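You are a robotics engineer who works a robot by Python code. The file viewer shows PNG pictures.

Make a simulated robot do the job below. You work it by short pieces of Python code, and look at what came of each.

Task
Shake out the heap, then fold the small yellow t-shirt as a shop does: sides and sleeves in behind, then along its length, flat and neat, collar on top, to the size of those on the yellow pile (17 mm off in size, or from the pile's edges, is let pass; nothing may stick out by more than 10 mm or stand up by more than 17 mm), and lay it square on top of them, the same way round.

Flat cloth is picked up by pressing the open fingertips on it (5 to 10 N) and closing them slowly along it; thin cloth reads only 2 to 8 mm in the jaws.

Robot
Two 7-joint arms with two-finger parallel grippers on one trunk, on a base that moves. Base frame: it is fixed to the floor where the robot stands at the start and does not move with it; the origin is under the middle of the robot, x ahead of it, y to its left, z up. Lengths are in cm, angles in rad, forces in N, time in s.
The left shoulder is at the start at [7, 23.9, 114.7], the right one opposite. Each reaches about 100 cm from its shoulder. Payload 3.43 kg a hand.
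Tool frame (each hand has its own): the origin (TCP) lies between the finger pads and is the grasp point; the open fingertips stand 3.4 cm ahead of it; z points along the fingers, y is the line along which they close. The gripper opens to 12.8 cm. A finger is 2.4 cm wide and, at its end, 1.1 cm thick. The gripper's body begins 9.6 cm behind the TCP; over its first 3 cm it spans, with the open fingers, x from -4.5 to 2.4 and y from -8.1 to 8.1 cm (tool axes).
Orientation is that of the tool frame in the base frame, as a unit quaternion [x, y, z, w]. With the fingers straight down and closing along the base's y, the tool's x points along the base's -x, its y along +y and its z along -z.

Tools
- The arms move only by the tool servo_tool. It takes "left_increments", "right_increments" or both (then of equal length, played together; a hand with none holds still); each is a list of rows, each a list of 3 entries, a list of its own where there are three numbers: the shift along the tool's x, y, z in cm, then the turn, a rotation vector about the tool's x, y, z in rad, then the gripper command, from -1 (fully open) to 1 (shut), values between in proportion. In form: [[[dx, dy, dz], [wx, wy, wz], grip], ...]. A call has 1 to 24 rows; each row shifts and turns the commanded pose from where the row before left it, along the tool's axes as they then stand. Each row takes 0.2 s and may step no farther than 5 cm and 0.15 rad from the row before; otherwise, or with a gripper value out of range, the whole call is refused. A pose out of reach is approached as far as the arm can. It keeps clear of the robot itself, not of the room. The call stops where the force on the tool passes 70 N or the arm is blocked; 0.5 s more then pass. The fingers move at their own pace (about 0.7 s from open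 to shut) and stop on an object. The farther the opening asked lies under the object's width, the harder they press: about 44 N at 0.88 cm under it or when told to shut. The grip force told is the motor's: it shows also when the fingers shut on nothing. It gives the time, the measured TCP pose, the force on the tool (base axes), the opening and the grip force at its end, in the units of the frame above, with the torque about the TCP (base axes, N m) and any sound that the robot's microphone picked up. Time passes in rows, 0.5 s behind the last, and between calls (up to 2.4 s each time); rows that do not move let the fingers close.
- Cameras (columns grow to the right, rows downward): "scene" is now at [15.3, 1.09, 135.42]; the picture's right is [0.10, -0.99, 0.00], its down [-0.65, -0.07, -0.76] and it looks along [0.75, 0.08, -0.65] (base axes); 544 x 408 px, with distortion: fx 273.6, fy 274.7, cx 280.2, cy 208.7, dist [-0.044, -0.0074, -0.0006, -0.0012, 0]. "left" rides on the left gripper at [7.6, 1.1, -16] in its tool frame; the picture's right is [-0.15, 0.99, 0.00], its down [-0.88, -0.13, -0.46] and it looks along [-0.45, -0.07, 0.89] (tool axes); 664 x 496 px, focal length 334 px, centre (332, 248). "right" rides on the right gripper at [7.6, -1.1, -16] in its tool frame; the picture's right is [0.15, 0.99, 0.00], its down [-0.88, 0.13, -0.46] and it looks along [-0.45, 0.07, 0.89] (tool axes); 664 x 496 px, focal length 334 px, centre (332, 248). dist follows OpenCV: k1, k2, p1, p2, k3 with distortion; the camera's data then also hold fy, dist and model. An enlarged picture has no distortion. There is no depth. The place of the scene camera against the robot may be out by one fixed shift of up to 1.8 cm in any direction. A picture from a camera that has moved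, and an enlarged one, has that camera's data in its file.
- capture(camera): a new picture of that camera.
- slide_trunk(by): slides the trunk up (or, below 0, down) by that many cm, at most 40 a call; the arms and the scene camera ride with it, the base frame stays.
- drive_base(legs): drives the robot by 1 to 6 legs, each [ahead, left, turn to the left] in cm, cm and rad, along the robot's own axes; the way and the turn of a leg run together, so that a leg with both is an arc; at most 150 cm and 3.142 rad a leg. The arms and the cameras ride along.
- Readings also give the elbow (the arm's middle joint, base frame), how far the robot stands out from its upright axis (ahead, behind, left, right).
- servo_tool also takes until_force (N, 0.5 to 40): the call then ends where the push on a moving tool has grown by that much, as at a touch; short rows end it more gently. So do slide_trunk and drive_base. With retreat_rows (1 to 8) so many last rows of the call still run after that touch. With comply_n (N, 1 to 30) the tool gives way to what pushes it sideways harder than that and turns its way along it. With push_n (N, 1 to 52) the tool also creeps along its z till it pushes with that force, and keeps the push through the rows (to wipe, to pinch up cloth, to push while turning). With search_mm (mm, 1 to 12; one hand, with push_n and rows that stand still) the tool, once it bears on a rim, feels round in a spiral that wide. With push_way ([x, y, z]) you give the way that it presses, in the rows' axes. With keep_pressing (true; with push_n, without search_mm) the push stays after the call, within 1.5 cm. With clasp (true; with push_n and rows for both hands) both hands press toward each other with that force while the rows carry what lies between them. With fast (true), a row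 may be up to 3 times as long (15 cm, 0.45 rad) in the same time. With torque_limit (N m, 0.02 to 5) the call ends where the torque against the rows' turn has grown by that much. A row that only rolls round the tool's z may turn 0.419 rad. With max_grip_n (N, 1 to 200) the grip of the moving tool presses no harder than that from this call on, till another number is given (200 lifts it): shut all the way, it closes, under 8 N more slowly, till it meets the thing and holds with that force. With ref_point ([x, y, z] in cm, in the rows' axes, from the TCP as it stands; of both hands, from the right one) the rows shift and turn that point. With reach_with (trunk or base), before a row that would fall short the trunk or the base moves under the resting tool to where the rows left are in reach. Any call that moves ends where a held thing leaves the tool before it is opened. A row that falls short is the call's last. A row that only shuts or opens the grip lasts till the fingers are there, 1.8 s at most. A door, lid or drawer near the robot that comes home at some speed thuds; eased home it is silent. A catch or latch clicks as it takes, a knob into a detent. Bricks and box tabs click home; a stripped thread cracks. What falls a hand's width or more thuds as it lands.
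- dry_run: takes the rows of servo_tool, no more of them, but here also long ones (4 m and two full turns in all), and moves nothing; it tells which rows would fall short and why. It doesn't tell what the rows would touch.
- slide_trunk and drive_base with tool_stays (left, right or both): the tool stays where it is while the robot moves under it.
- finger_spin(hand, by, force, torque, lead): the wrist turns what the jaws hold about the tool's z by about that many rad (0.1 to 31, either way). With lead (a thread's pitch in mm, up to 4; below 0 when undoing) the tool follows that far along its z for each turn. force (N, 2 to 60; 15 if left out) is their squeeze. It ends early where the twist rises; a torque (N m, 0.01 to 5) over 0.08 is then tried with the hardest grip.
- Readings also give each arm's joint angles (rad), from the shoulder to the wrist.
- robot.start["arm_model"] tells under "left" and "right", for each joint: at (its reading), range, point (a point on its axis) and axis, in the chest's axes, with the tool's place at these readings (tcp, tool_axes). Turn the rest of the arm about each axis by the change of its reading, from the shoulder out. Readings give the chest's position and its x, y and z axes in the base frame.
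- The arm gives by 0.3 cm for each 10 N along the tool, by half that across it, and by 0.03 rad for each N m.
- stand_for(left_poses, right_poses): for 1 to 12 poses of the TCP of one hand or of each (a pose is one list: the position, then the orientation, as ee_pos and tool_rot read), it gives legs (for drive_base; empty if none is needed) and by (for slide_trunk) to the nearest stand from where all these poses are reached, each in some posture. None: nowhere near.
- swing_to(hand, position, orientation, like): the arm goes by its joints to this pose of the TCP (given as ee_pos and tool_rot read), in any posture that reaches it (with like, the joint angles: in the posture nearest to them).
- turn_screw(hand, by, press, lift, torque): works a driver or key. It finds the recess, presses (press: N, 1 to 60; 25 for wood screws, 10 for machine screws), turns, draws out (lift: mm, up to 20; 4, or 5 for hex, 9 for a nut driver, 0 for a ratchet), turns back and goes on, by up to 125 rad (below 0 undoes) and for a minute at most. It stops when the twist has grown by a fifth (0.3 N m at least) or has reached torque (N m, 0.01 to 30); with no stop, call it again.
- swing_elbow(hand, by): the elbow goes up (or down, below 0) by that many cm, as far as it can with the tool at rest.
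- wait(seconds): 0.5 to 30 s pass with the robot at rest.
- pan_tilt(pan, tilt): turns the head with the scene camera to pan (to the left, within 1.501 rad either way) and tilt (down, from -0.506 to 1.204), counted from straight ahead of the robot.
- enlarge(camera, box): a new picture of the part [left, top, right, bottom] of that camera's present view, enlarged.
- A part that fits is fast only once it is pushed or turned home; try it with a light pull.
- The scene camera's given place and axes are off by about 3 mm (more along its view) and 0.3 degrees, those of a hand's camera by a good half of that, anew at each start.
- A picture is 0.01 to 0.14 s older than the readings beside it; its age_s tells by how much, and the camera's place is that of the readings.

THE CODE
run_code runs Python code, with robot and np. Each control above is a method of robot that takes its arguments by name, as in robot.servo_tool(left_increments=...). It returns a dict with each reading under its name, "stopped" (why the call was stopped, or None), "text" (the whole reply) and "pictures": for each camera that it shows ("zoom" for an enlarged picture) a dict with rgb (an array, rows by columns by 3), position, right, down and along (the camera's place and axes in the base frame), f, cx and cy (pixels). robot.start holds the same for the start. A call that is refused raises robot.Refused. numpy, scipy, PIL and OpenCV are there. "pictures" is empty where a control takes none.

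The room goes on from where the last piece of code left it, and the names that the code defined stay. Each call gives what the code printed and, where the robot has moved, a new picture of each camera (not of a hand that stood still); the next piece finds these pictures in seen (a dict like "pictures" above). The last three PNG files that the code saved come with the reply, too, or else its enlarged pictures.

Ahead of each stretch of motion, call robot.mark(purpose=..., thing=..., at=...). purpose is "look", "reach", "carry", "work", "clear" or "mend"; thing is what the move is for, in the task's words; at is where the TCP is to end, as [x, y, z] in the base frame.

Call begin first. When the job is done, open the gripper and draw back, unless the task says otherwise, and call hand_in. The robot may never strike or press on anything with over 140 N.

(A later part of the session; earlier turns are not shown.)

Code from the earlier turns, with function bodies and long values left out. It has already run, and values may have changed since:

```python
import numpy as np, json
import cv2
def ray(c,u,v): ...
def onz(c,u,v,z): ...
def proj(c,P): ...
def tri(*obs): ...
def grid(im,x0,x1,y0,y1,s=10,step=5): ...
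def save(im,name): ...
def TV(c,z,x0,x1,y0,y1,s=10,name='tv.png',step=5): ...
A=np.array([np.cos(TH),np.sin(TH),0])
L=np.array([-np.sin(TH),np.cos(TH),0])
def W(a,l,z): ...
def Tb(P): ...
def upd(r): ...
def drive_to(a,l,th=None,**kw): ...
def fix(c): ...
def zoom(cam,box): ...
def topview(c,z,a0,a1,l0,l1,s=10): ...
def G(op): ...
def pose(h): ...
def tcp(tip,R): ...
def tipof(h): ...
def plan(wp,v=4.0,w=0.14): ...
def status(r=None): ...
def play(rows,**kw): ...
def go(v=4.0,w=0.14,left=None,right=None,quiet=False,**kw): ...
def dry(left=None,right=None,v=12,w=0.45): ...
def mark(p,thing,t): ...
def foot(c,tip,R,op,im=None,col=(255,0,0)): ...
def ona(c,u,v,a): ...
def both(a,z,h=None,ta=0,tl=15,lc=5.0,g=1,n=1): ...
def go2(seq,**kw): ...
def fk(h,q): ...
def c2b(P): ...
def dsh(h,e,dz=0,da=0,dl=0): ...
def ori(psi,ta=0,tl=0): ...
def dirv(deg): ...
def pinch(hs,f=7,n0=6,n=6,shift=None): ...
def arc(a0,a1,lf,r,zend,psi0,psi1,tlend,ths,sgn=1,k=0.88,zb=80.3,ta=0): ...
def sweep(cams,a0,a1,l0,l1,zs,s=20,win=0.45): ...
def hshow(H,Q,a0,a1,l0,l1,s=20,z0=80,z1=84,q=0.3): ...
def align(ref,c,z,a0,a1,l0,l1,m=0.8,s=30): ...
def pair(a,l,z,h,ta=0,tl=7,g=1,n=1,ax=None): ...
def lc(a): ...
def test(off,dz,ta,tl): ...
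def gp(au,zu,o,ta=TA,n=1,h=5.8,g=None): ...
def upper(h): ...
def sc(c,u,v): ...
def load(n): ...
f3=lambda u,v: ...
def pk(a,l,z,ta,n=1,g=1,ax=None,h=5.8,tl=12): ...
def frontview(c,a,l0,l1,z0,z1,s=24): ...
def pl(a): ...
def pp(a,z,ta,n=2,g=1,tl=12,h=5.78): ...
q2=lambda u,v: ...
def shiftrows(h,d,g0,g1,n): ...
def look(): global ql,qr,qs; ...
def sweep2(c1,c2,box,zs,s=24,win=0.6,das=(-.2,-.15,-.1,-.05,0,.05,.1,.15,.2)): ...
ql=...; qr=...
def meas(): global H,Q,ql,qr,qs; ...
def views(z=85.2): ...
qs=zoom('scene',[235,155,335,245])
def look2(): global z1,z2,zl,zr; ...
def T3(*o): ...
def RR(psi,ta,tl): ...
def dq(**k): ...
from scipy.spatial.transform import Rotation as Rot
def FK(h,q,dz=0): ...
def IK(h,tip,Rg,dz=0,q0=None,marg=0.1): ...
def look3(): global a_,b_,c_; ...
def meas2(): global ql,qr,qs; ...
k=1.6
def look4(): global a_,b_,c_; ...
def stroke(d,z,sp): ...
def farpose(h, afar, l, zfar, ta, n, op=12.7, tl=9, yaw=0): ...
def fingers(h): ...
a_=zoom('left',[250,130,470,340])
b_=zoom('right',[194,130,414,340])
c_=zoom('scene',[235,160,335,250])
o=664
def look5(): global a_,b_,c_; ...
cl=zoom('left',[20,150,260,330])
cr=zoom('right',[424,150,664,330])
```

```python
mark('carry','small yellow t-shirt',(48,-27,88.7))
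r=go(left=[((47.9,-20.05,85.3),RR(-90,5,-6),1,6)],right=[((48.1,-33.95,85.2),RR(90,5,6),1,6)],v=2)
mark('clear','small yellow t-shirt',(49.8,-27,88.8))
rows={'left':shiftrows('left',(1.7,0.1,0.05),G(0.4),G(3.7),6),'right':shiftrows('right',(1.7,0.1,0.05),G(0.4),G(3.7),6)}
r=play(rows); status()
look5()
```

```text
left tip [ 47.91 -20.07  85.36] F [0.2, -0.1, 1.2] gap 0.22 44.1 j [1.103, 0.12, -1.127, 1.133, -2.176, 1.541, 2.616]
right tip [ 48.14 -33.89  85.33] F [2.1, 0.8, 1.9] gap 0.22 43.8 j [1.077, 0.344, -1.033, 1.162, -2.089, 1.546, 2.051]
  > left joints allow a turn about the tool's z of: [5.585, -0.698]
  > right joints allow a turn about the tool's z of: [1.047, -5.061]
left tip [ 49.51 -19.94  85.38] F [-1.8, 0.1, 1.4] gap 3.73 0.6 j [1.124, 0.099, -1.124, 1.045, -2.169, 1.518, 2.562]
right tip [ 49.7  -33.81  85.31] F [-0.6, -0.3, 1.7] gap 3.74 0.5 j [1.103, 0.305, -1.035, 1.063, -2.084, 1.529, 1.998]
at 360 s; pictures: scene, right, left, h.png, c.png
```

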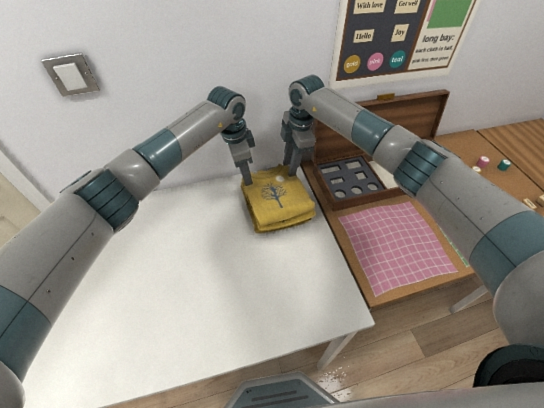

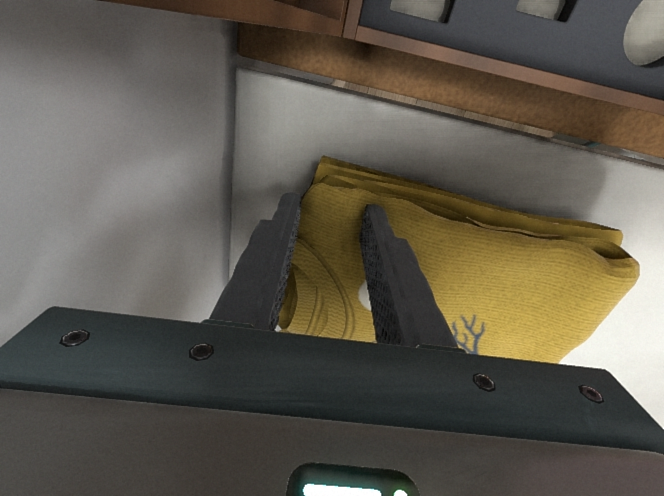

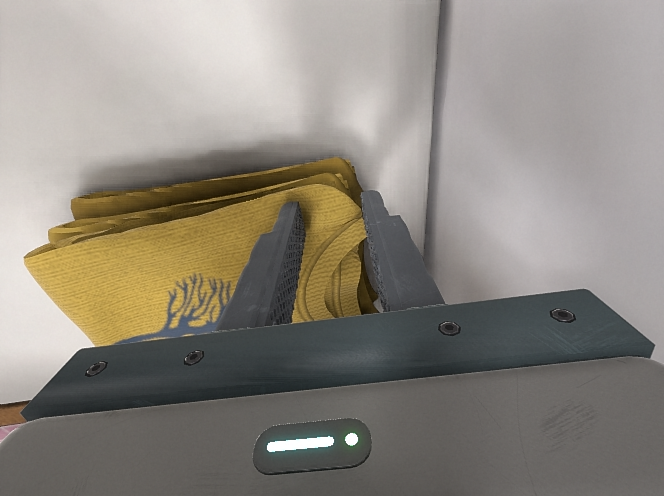

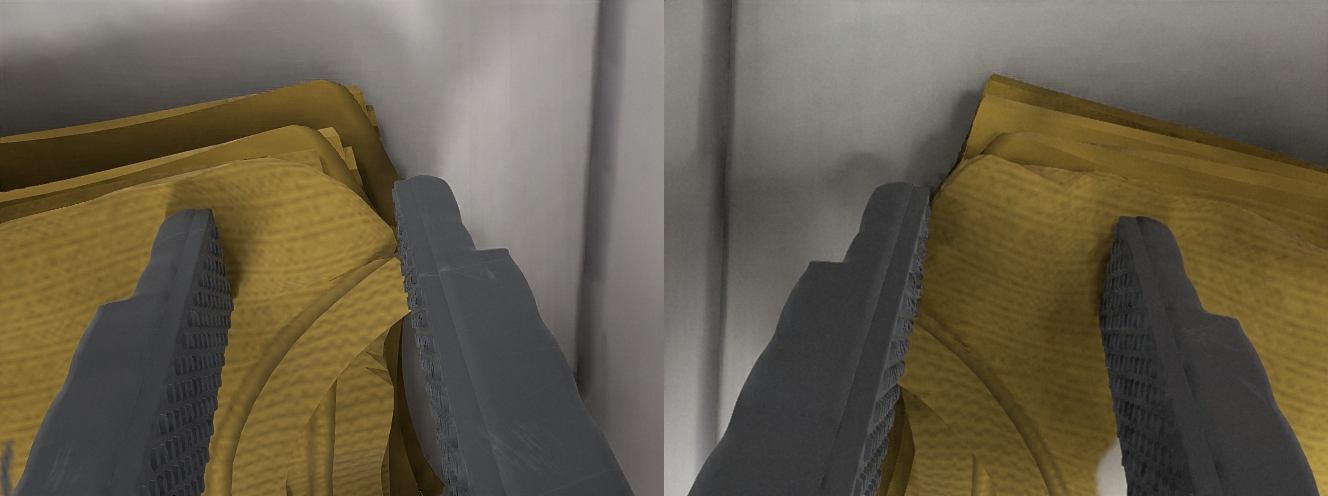

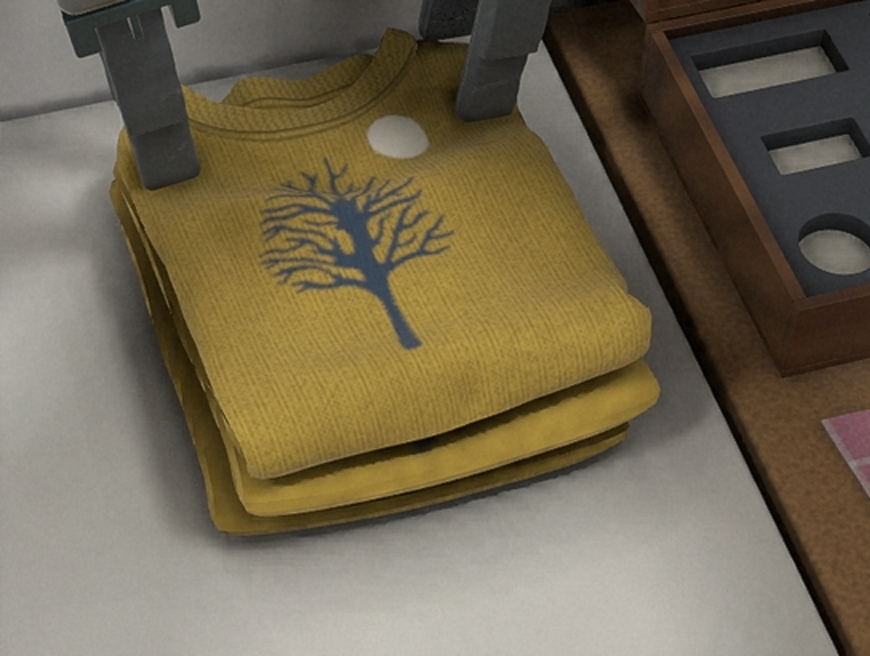

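```python
mark('reach','small yellow t-shirt',(41.5,-27,99))
up=(((49.2,-19.8,89.2),RR(-90,6,-8),G(4.0),4),((49.4,-34.0,89.2),RR(90,6,8),G(4.0),4))
r=go2([up,pp(41.8,96,3,n=6,g=G(12.7),h=10,tl=14)])
meas()
```

```text
left tip [ 41.29 -17.27  95.9 ] F [-1.0, 0.7, 0.0] gap 12.71 0.1 j [1.098, 0.304, -1.0, 1.593, -2.026, 1.705, 2.808]
right tip [ 42.38 -37.22  95.92] F [1.5, 0.9, -1.0] gap 12.73 0.0 j [1.101, 0.527, -0.902, 1.445, -1.868, 1.721, 2.135]
  > left joints allow a turn about the tool's z of: [5.934, -0.349]
  > right joints allow a turn about the tool's z of: [1.047, -5.061]
(np.float32(0.09187172), -0.05)
at 363 s; pictures: scene, right, left, o2.png, o.png, o3.png
```

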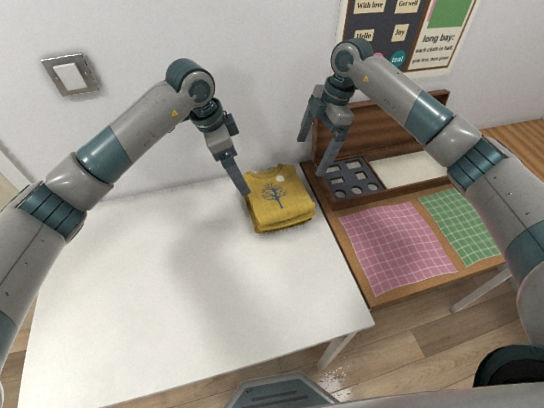

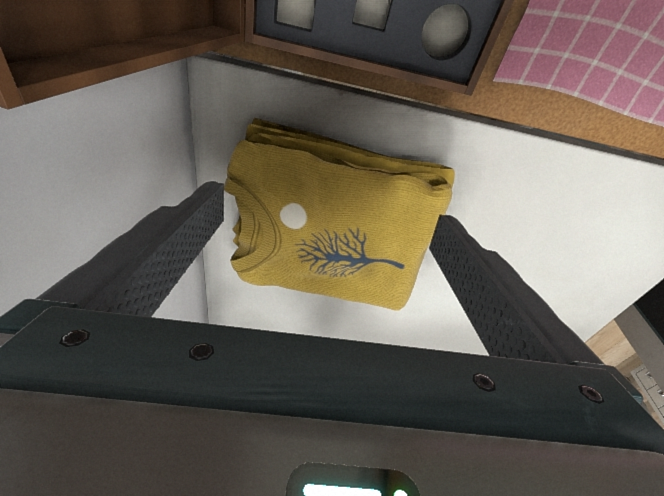

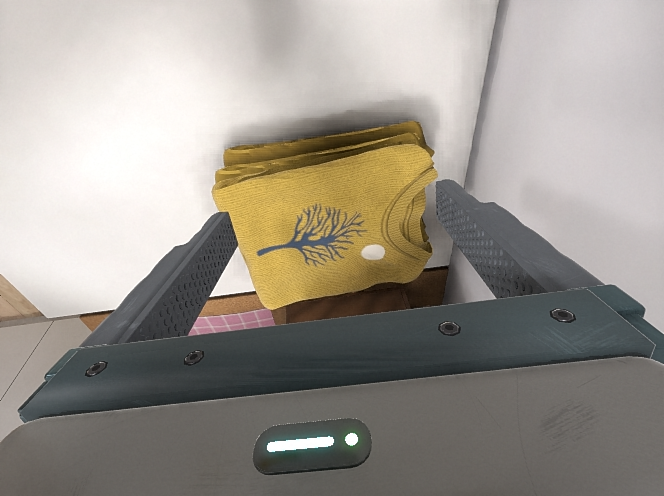

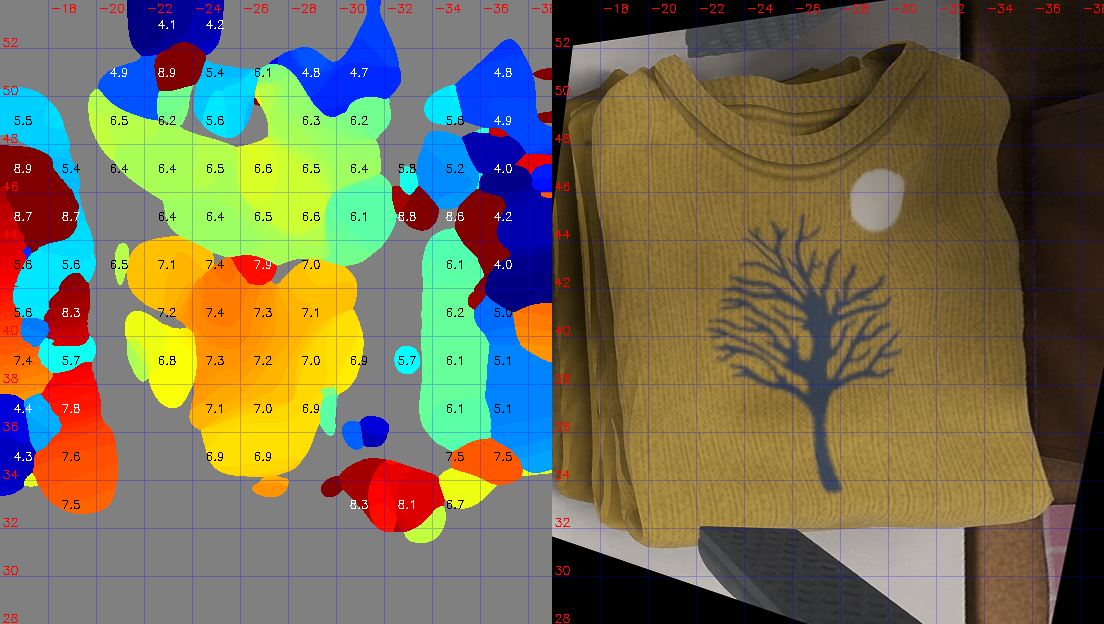

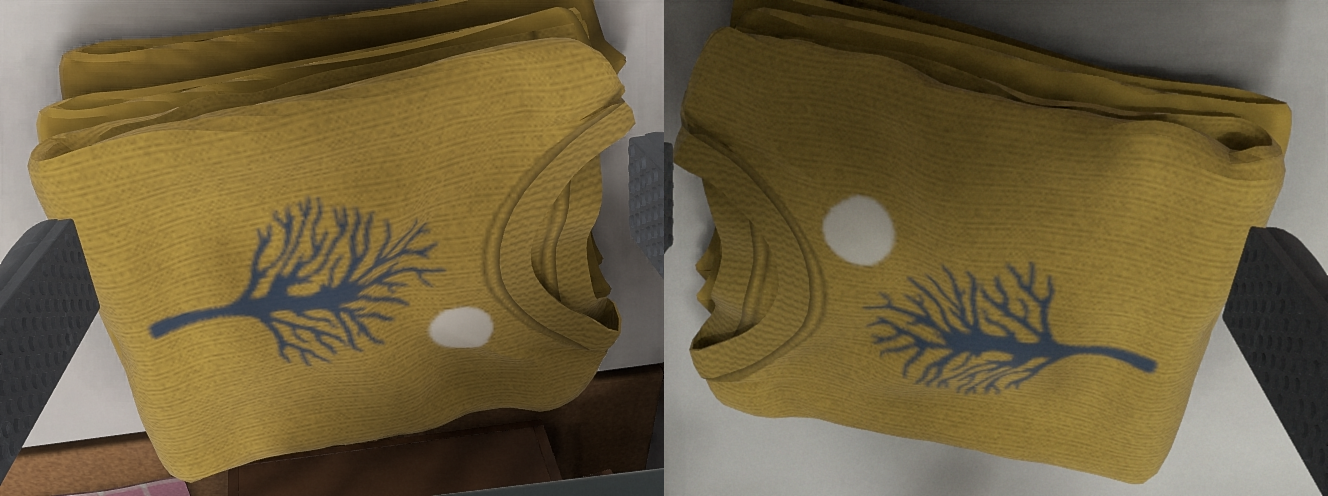

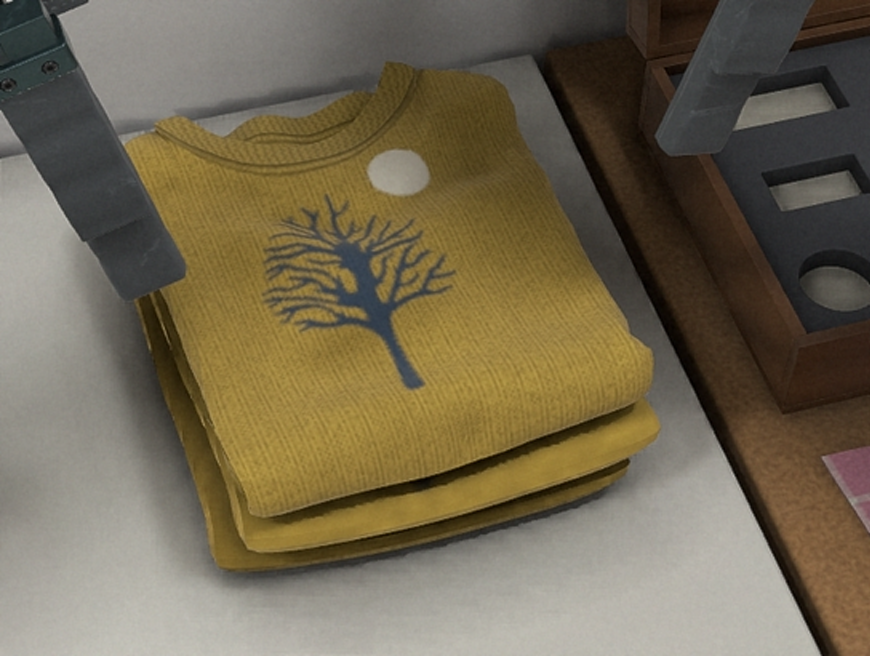

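```python
print('L corner',T3((ql,28,160),(qs,252/k,515/k),(qr,1140-o,482)))
print('R corner',T3((qr,1284-o,160),(qs,652/k,365/k),(ql,180,480)))
print('trunk end',T3((ql,151,332),(qr,1155-o,367),(qs,415/k,387/k)))
print('L tip',T3((ql,636,122),(qs,180/k,116/k),(qr,690-o,347)))
print('R tip',T3((ql,620,330),(qs,387/k,62/k),(qr,675-o,160)))
print('R seam',T3((ql,608,350),(qs,420/k,69/k),(qr,682-o,118)))
print('logo',T3((ql,461,327),(qs,398/k,172/k),(qr,858-o,230)))
print('pile L near',T3((ql,38,115),(qs,247/k,549/k)),'pile R near',T3((qr,1291-o,110),(qs,659/k,436/k)))
t=topview(qr,86.3,28,54,-39,-16,s=24); t2=topview(ql,86.3,28,54,-39,-16,s=24)
save(np.hstack([grid(t2,28,54,-39,-16,s=24,step=2),grid(t,28,54,-39,-16,s=24,step=2)]),'tv.png')
```

```text
L corner (array([ 31.19, -19.59,  86.23]), [0.2, 0.69, 0.67])
R corner (array([ 32.71, -36.2 ,  86.81]), [0.22, 0.04, 0.22])
trunk end (array([ 33.71, -26.91,  87.39]), [0.12, 0.1, 0.08])
L tip (array([ 51.99, -21.42,  85.95]), [0.12, 0.13, 0.13])
R tip (array([ 52.38, -30.89,  86.34]), [0.14, 0.12, 0.09])
R seam (array([ 52.19, -32.37,  85.85]), [0.11, 0.11, 0.17])
logo (array([ 45.71, -29.56,  86.37]), [0.1, 0.11, 0.05])
pile L near (array([ 31.08, -19.65,  83.14]), [0.07, 0.07]) pile R near (array([ 31.68, -36.45,  83.52]), [0.05, 0.05])
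at 363 s; pictures: tv.png
```

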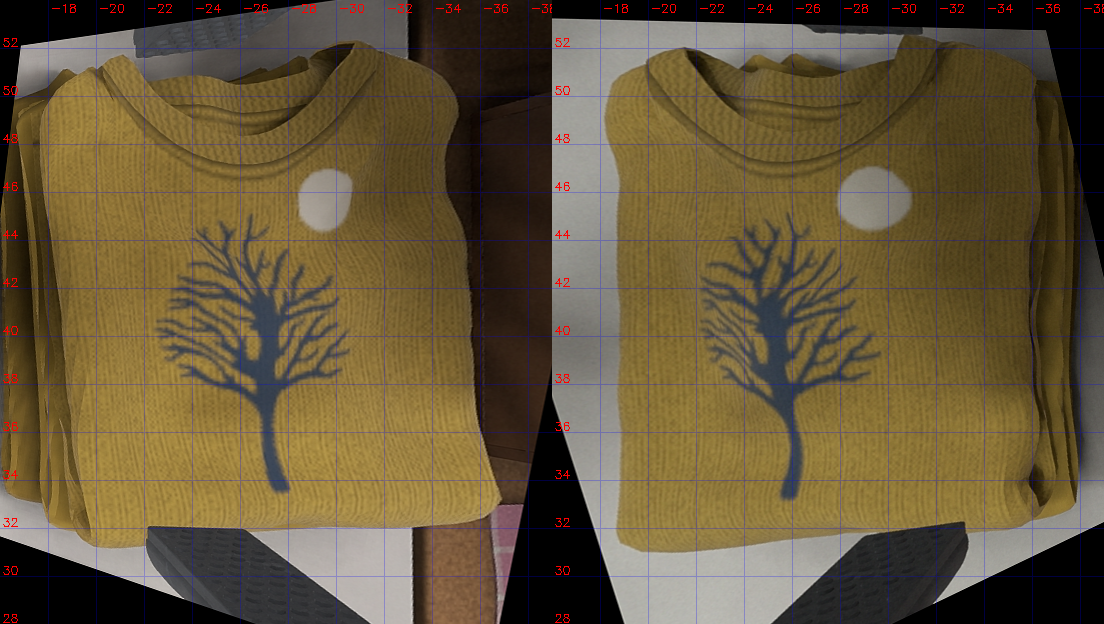

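```python
def nearpose(h,anear,l,znear,ta,n,op=12.7,tl=12,yaw=0):
    sg=-1 if h=='left' else 1
    R_=Rot.from_euler('z',yaw,degrees=True)*RR(90*sg,ta,tl*sg)
    y=R_.apply([0,1,0]); y=np.array([y@A,y@L,y[2]]); y=y if y[0]>0 else -y
    return (tuple(np.array([anear,l,znear])+y*(op/2+0.55)),R_,G(op),n)
mark('work','small yellow t-shirt',(39.8,-27.5,88.5))
r=go(left=[nearpose('left',32.8,-22.6,89.2,1,5),nearpose('left',32.7,-22.7,86.4,1,4),nearpose('left',32.45,-22.7,84.95,1,6)],
     right=[nearpose('right',33.7,-33.3,89.6,1,5),nearpose('right',33.6,-33.2,86.6,1,4),nearpose('right',33.2,-33.2,84.9,1,6)],v=2.5)
print(fingers('left'),fingers('right'))
look4()
```

```text
left tip [ 39.32 -22.35  85.33] F [0.6, 0.3, 6.0] gap 12.69 0.1 j [0.998, 0.187, -1.098, 1.424, -2.133, 1.581, 2.78]
right tip [ 40.14 -32.83  85.32] F [1.8, 1.6, 7.0] gap 12.71 0.2 j [0.977, 0.461, -0.991, 1.426, -1.976, 1.611, 2.169]
  > left joints allow a turn about the tool's z of: [5.934, -0.698]
  > right joints allow a turn about the tool's z of: [0.873, -5.236]
(array([ 32.44, -22.72,  85.24]), array([ 46.2 , -21.97,  85.41])) (array([ 33.25, -33.19,  85.21]), array([ 47.04, -32.46,  85.42]))
at 367 s; pictures: scene, right, left, h.png, c.png
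```

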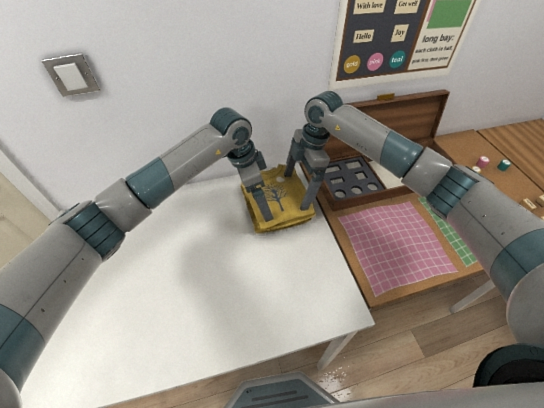

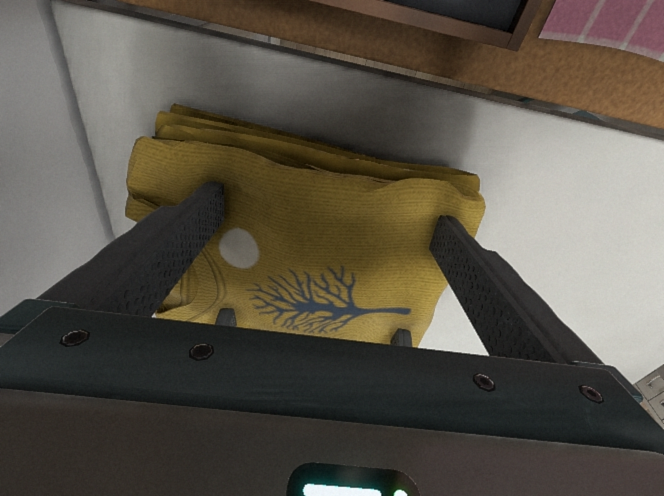

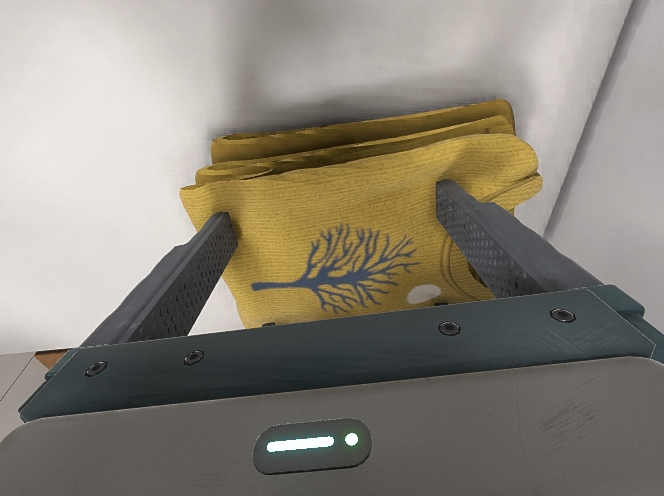

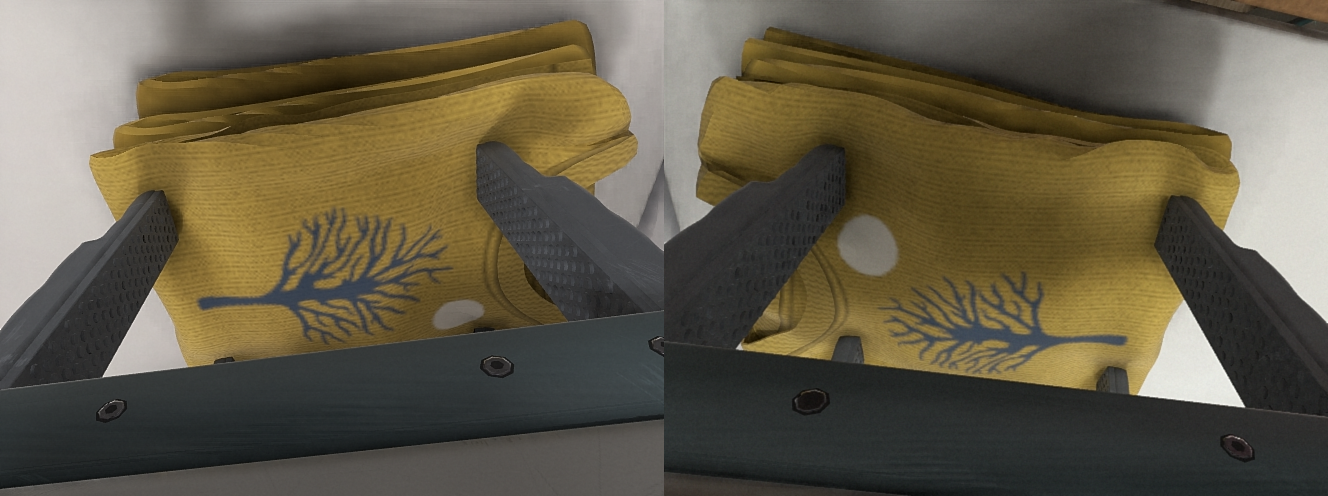

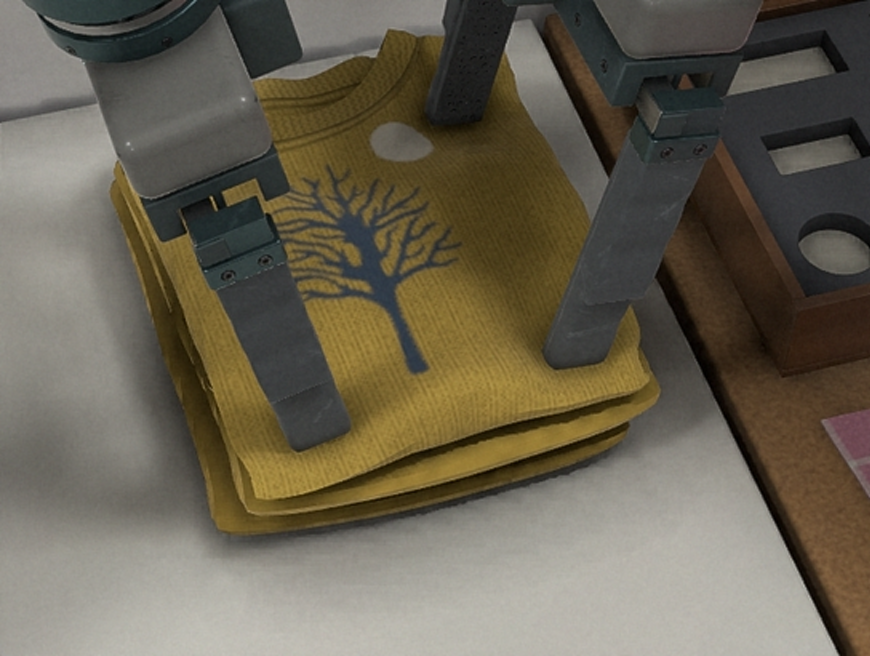

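```python
r=go(left=[nearpose('left',32.45,-22.7,84.65,1,3),nearpose('left',32.45,-22.7,84.65,1,3)],
     right=[nearpose('right',33.2,-33.2,84.6,1,3),nearpose('right',33.2,-33.2,84.6,1,3)],v=2.5)
mark('clear','small yellow t-shirt',(41.8,-27,99))
up=(nearpose('left',32.45,-22.6,88.5,1,4),nearpose('right',33.2,-33.3,88.5,1,4))
r=go2([up,pp(41.8,96,3,n=5,g=G(12.7),h=10,tl=14)])
meas()
```

```text
left tip [ 39.31 -22.37  85.19] F [0.6, 0.4, 14.0] gap 12.69 0.1 j [0.998, 0.183, -1.098, 1.412, -2.131, 1.58, 2.775]
right tip [ 40.1  -32.8   85.18] F [3.7, 1.5, 14.8] gap 12.71 0.0 j [0.981, 0.456, -0.995, 1.412, -1.974, 1.613, 2.159]
  > left joints allow a turn about the tool's z of: [5.934, -0.698]
  > right joints allow a turn about the tool's z of: [1.222, -5.236]
left tip [ 41.15 -17.3   95.29] F [-0.9, -0.1, -0.5] gap 12.71 0.1 j [1.087, 0.307, -1.004, 1.602, -2.04, 1.695, 2.808]
right tip [ 42.13 -37.32  95.23] F [0.7, 1.2, -0.7] gap 12.73 0.1 j [1.094, 0.536, -0.913, 1.454, -1.866, 1.705, 2.129]
  > left joints allow a turn about the tool's z of: [5.934, -0.349]
  > right joints allow a turn about the tool's z of: [1.047, -5.061]
(np.float32(0.09079811), -0.05)
at 373 s; pictures: scene, right, left, o2.png, o.png, o3.png
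```

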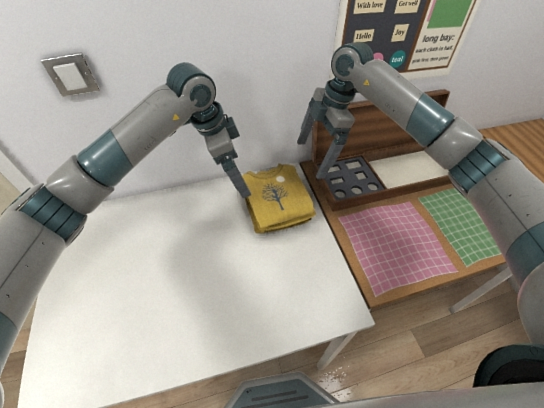

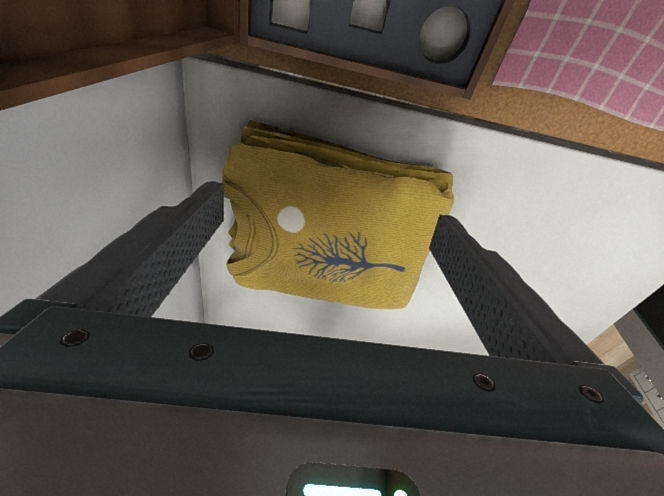

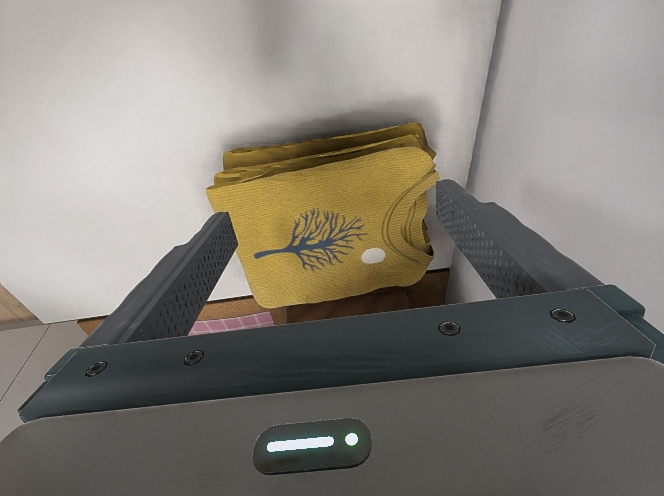

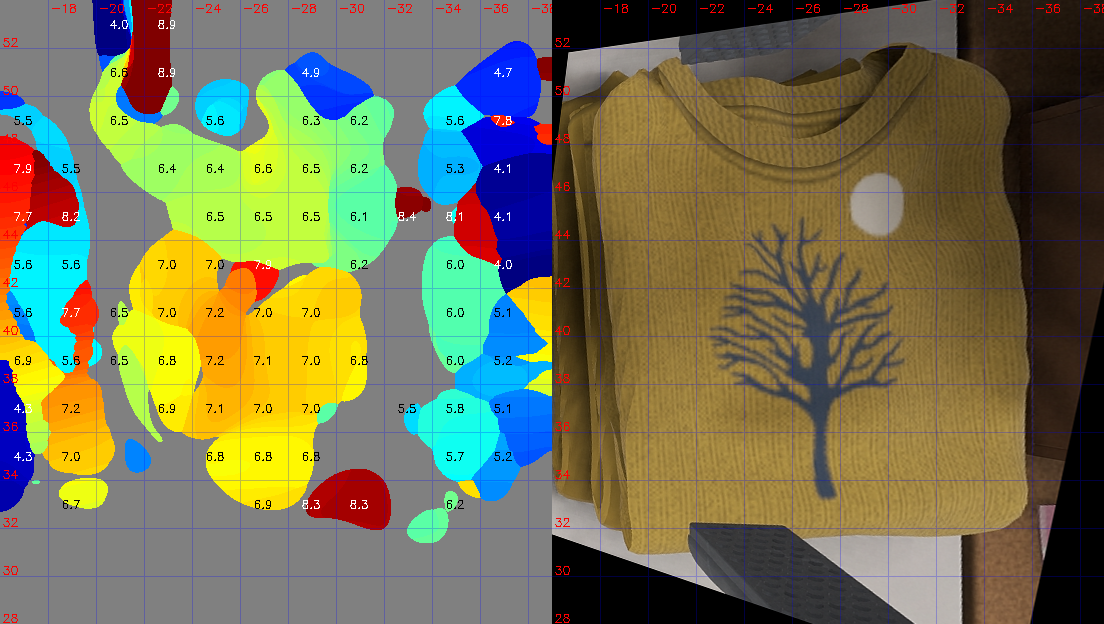

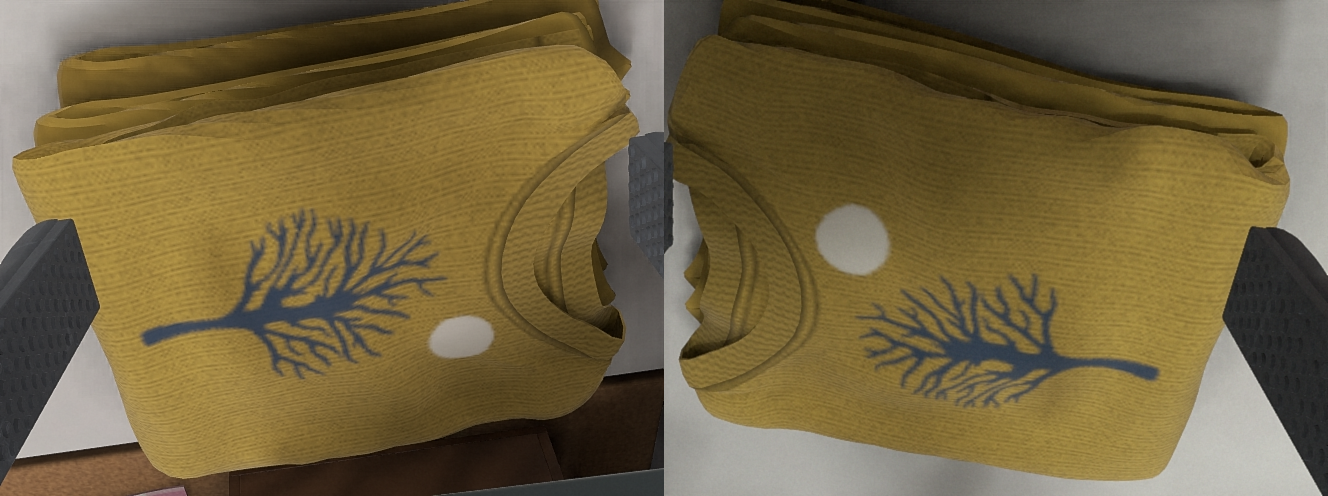

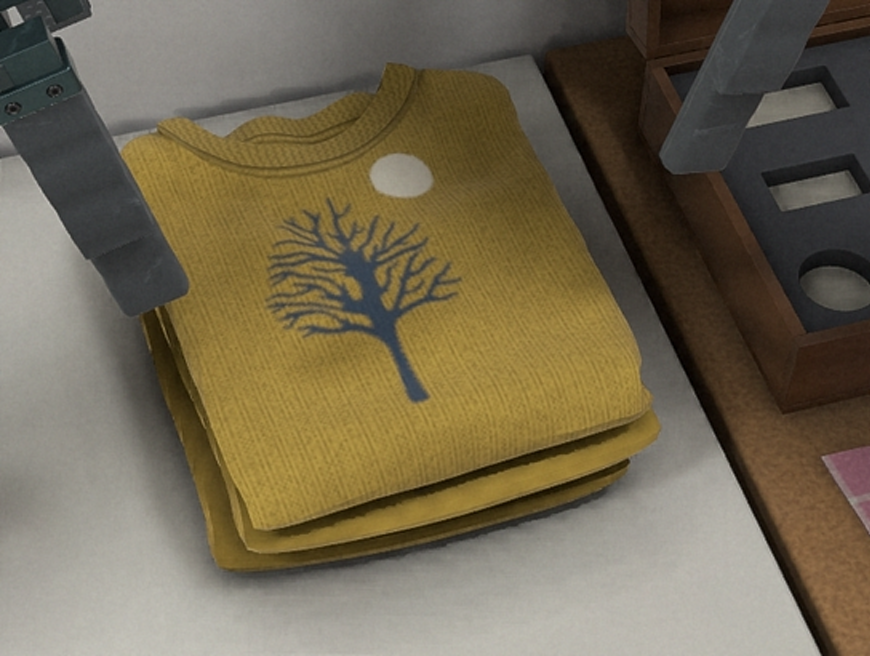

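```python
print('L corner',T3((ql,13,162),(qs,256/k,527/k)))
print('R corner',T3((qr,1289-o,178),(qs,650/k,400/k)))
print('trunk end',T3((ql,143,339),(qr,1159-o,373),(qs,419/k,401/k)))
print('L tip',T3((ql,640,128),(qs,180/k,116/k),(qr,680-o,357)))
print('R tip',T3((ql,626,340),(qs,387/k,63/k),(qr,668-o,162)))
print('logo',T3((ql,461,337),(qs,401/k,175/k),(qr,853-o,240)))
print('pile L near',T3((ql,35,125),(qs,247/k,549/k)),'pile R near',T3((qr,1287-o,120),(qs,659/k,436/k)))
e1=zoom('left',[195,110,455,215]); e2=zoom('right',[210,110,470,215])
save(np.vstack([cv2.resize(e1['rgb'],None,fx=1.6,fy=1.6,interpolation=cv2.INTER_CUBIC)[150:650],cv2.resize(e2['rgb'],None,fx=1.6,fy=1.6,interpolation=cv2.INTER_CUBIC)[150:650]]),'e.png')
t=topview(zoom('right',[205,115,470,325]),86.0,28,54,-39,-16,s=26); t2=topview(zoom('left',[190,115,455,325]),86.0,28,54,-39,-16,s=26)
save(np.hstack([grid(t2,28,54,-39,-16,s=26,step=2),grid(t,28,54,-39,-16,s=26,step=2)]),'tv.png')
```

```text
L corner (array([ 30.59, -19.97,  85.15]), [0.02, 0.02])
R corner (array([ 31.72, -35.77,  86.06]), [0.11, 0.11])
trunk end (array([ 33.32, -27.  ,  86.97]), [0.13, 0.12, 0.05])
L tip (array([ 51.89, -21.42,  85.98]), [0.15, 0.13, 0.1])
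R tip (array([ 52.33, -31.02,  86.26]), [0.03, 0.09, 0.09])
logo (array([ 45.51, -29.63,  86.36]), [0.1, 0.12, 0.05])
pile L near (array([ 31.06, -19.66,  83.18]), [0.07, 0.07]) pile R near (array([ 31.69, -36.48,  83.48]), [0.03, 0.03])
at 373 s; pictures: e.png, tv.png
```

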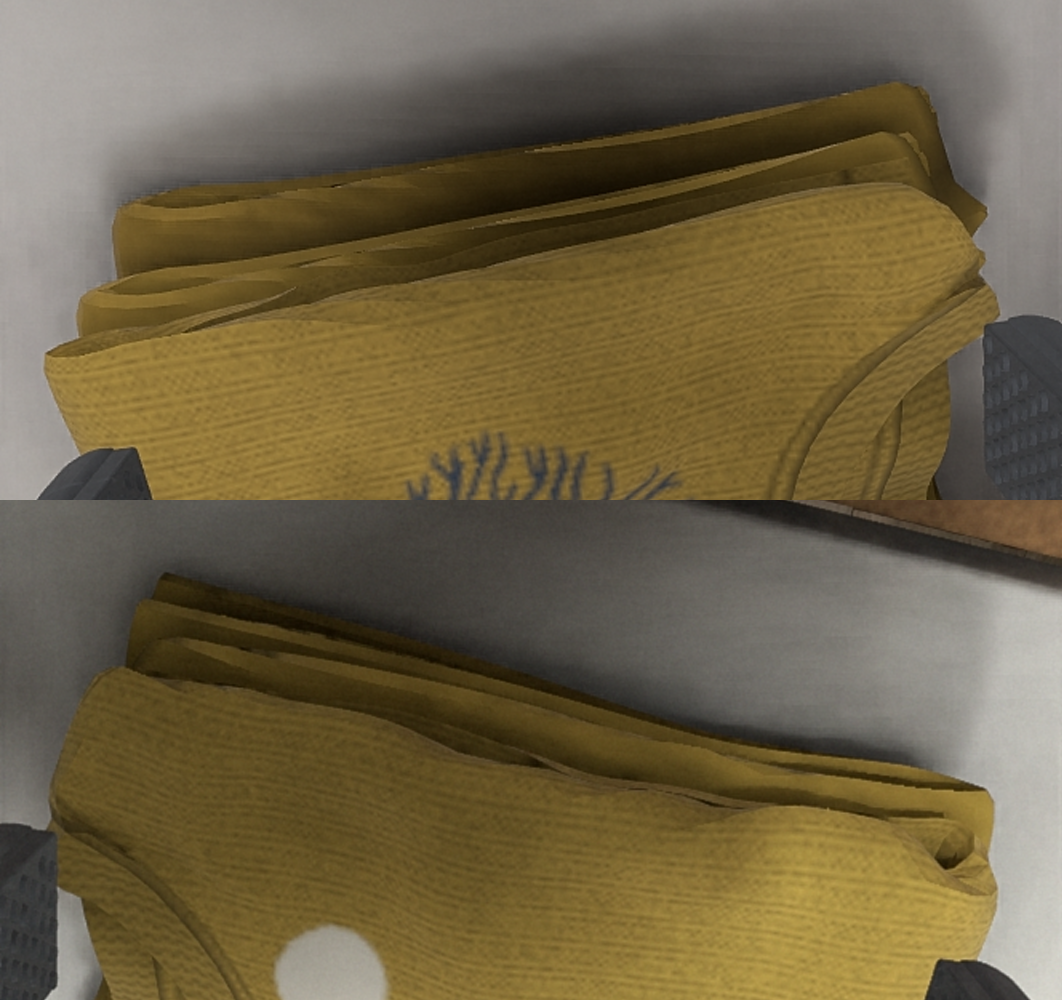

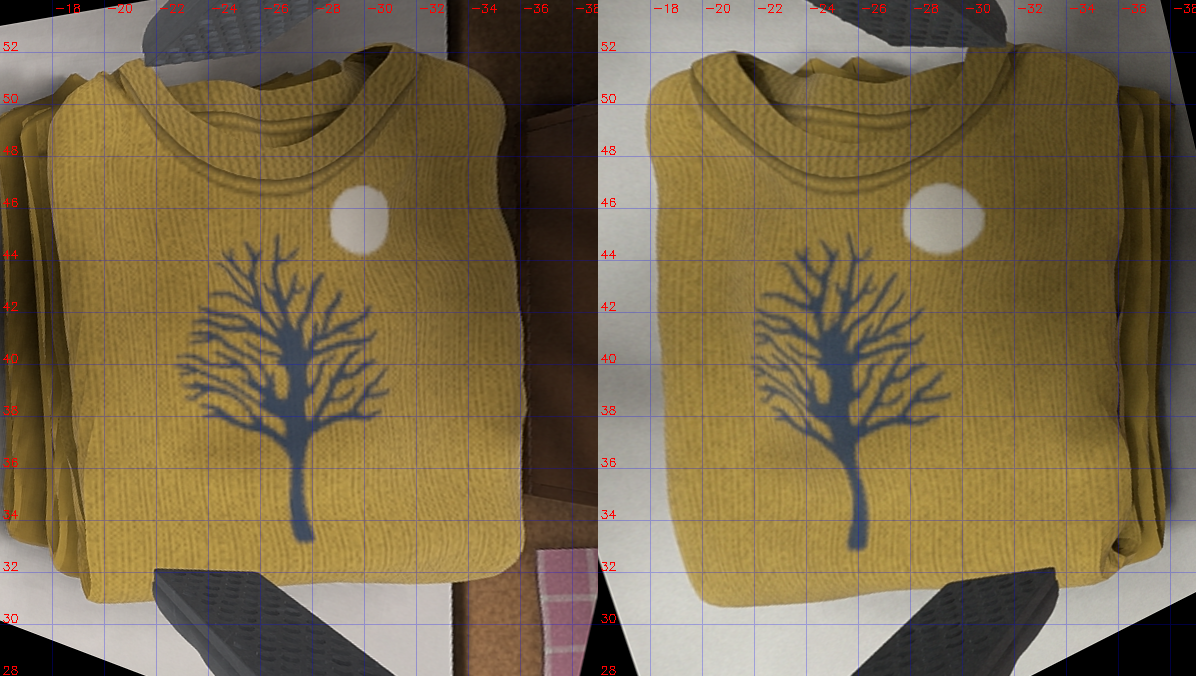

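```python
mark('work','small yellow t-shirt',(39.6,-26.8,88.4))
wl=[nearpose('left',37.3,-23.6,90.5,0,5,op=3.4,tl=15),nearpose('left',37.3,-24.1,87.4,0,4,op=3.4,tl=15),nearpose('left',37.3,-24.1,85.1,0,7,op=3.4,tl=15)]
wr=[nearpose('right',33.1,-30.2,89.6,0.5,5,tl=15),nearpose('right',33.0,-29.7,86.4,0.5,4,tl=15),nearpose('right',32.75,-29.7,84.7,0.5,7,tl=15)]
msg=dq(left=wl,right=wr); print(msg)
if msg.startswith('every'):
    r=go(left=wl,right=wr,v=2.5)
    print(fingers('left'),fingers('right'))
    look4()
```

```text
every row is in reach
left tip [ 39.47 -23.95  85.43] F [-0.8, -0.3, 5.8] gap 3.4 0.1 j [0.99, 0.171, -1.079, 1.4, -2.122, 1.543, 2.761]
right tip [ 39.75 -29.34  85.3 ] F [2.3, 1.8, 9.9] gap 12.73 0.1 j [0.96, 0.421, -0.972, 1.433, -1.969, 1.602, 2.197]
  > left joints allow a turn about the tool's z of: [5.76, -0.698]
  > right joints allow a turn about the tool's z of: [0.873, -5.236]
(array([ 37.22, -24.07,  85.43]), array([ 41.71, -23.83,  85.44])) (array([ 32.84, -29.71,  85.22]), array([ 46.65, -28.97,  85.38]))
at 377 s; pictures: scene, right, left, h.png, c.png
```

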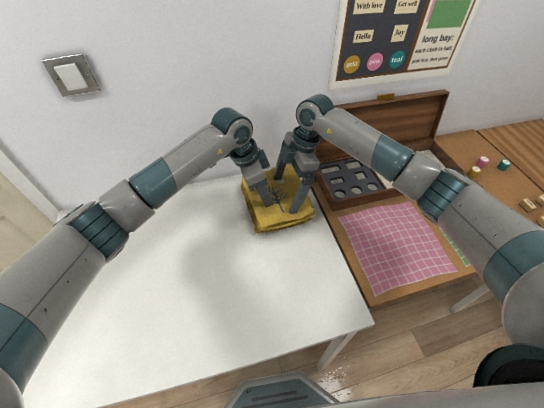

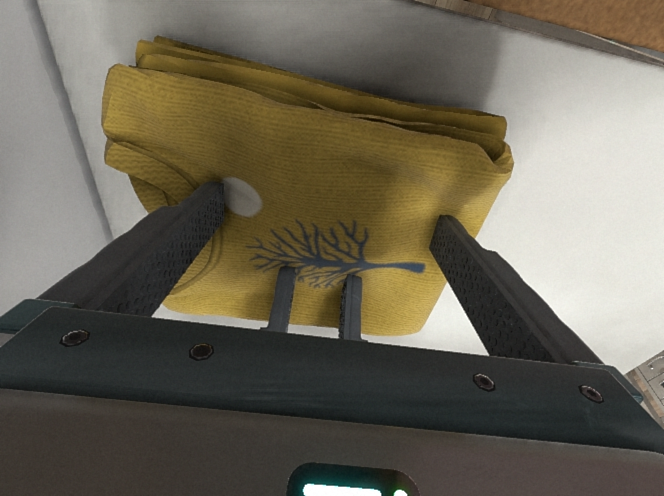

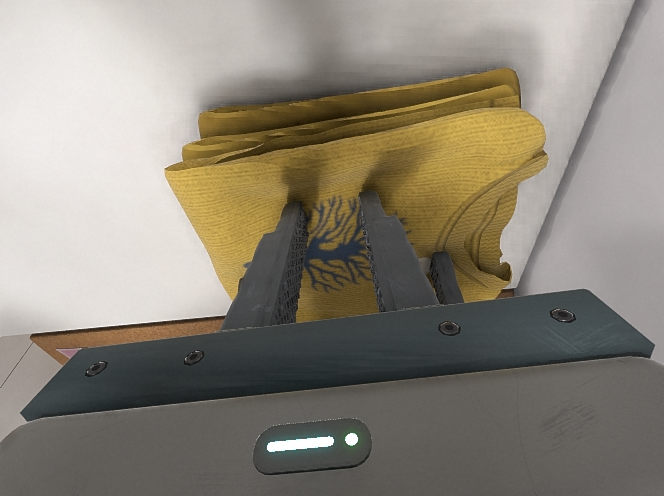

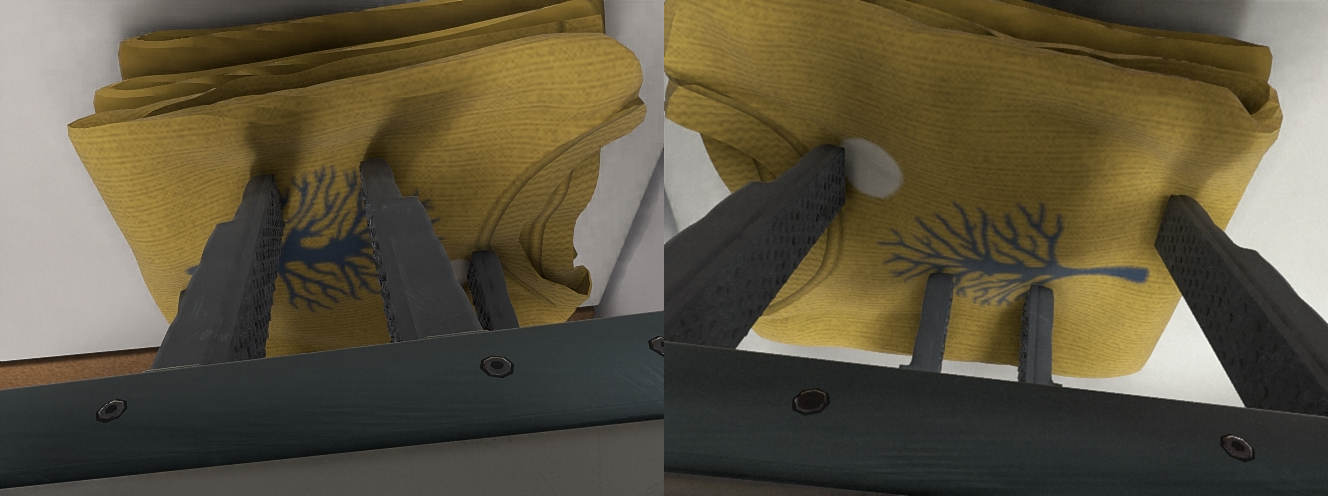

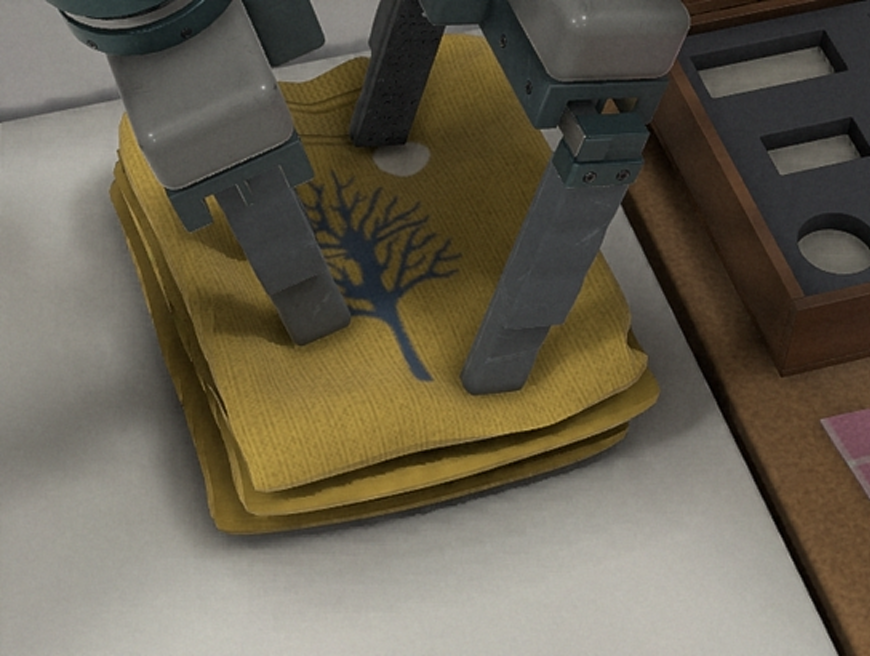

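```python
mark('clear','small yellow t-shirt',(41.8,-27,99.3))
vp=pp(41.8,96.3,3,n=6,g=G(12.7),h=10,tl=14)
wl=[nearpose('left',37.3,-24.0,87.6,0,3,op=3.4,tl=15),nearpose('left',37.3,-23.2,90.2,0,3,op=3.4,tl=15),vp[0]]
wr=[nearpose('right',32.8,-29.7,85.15,0.5,3,tl=15),nearpose('right',32.8,-30.0,88.8,0.5,3,tl=15),vp[1]]
r=go(left=wl,right=wr,v=3)
meas()
```

```text
left tip [ 41.31 -17.24  95.97] F [-0.9, 0.3, -0.3] gap 12.73 0.1 j [1.101, 0.3, -0.995, 1.58, -2.014, 1.71, 2.801]
right tip [ 42.27 -37.18  95.76] F [1.1, 1.2, -0.9] gap 12.73 0.0 j [1.1, 0.525, -0.901, 1.438, -1.862, 1.723, 2.126]
  > left joints allow a turn about the tool's z of: [5.76, -0.349]
  > right joints allow a turn about the tool's z of: [1.047, -5.061]
(np.float32(0.106769495), -0.05)
at 380 s; pictures: scene, right, left, o2.png, o.png, o3.png
```

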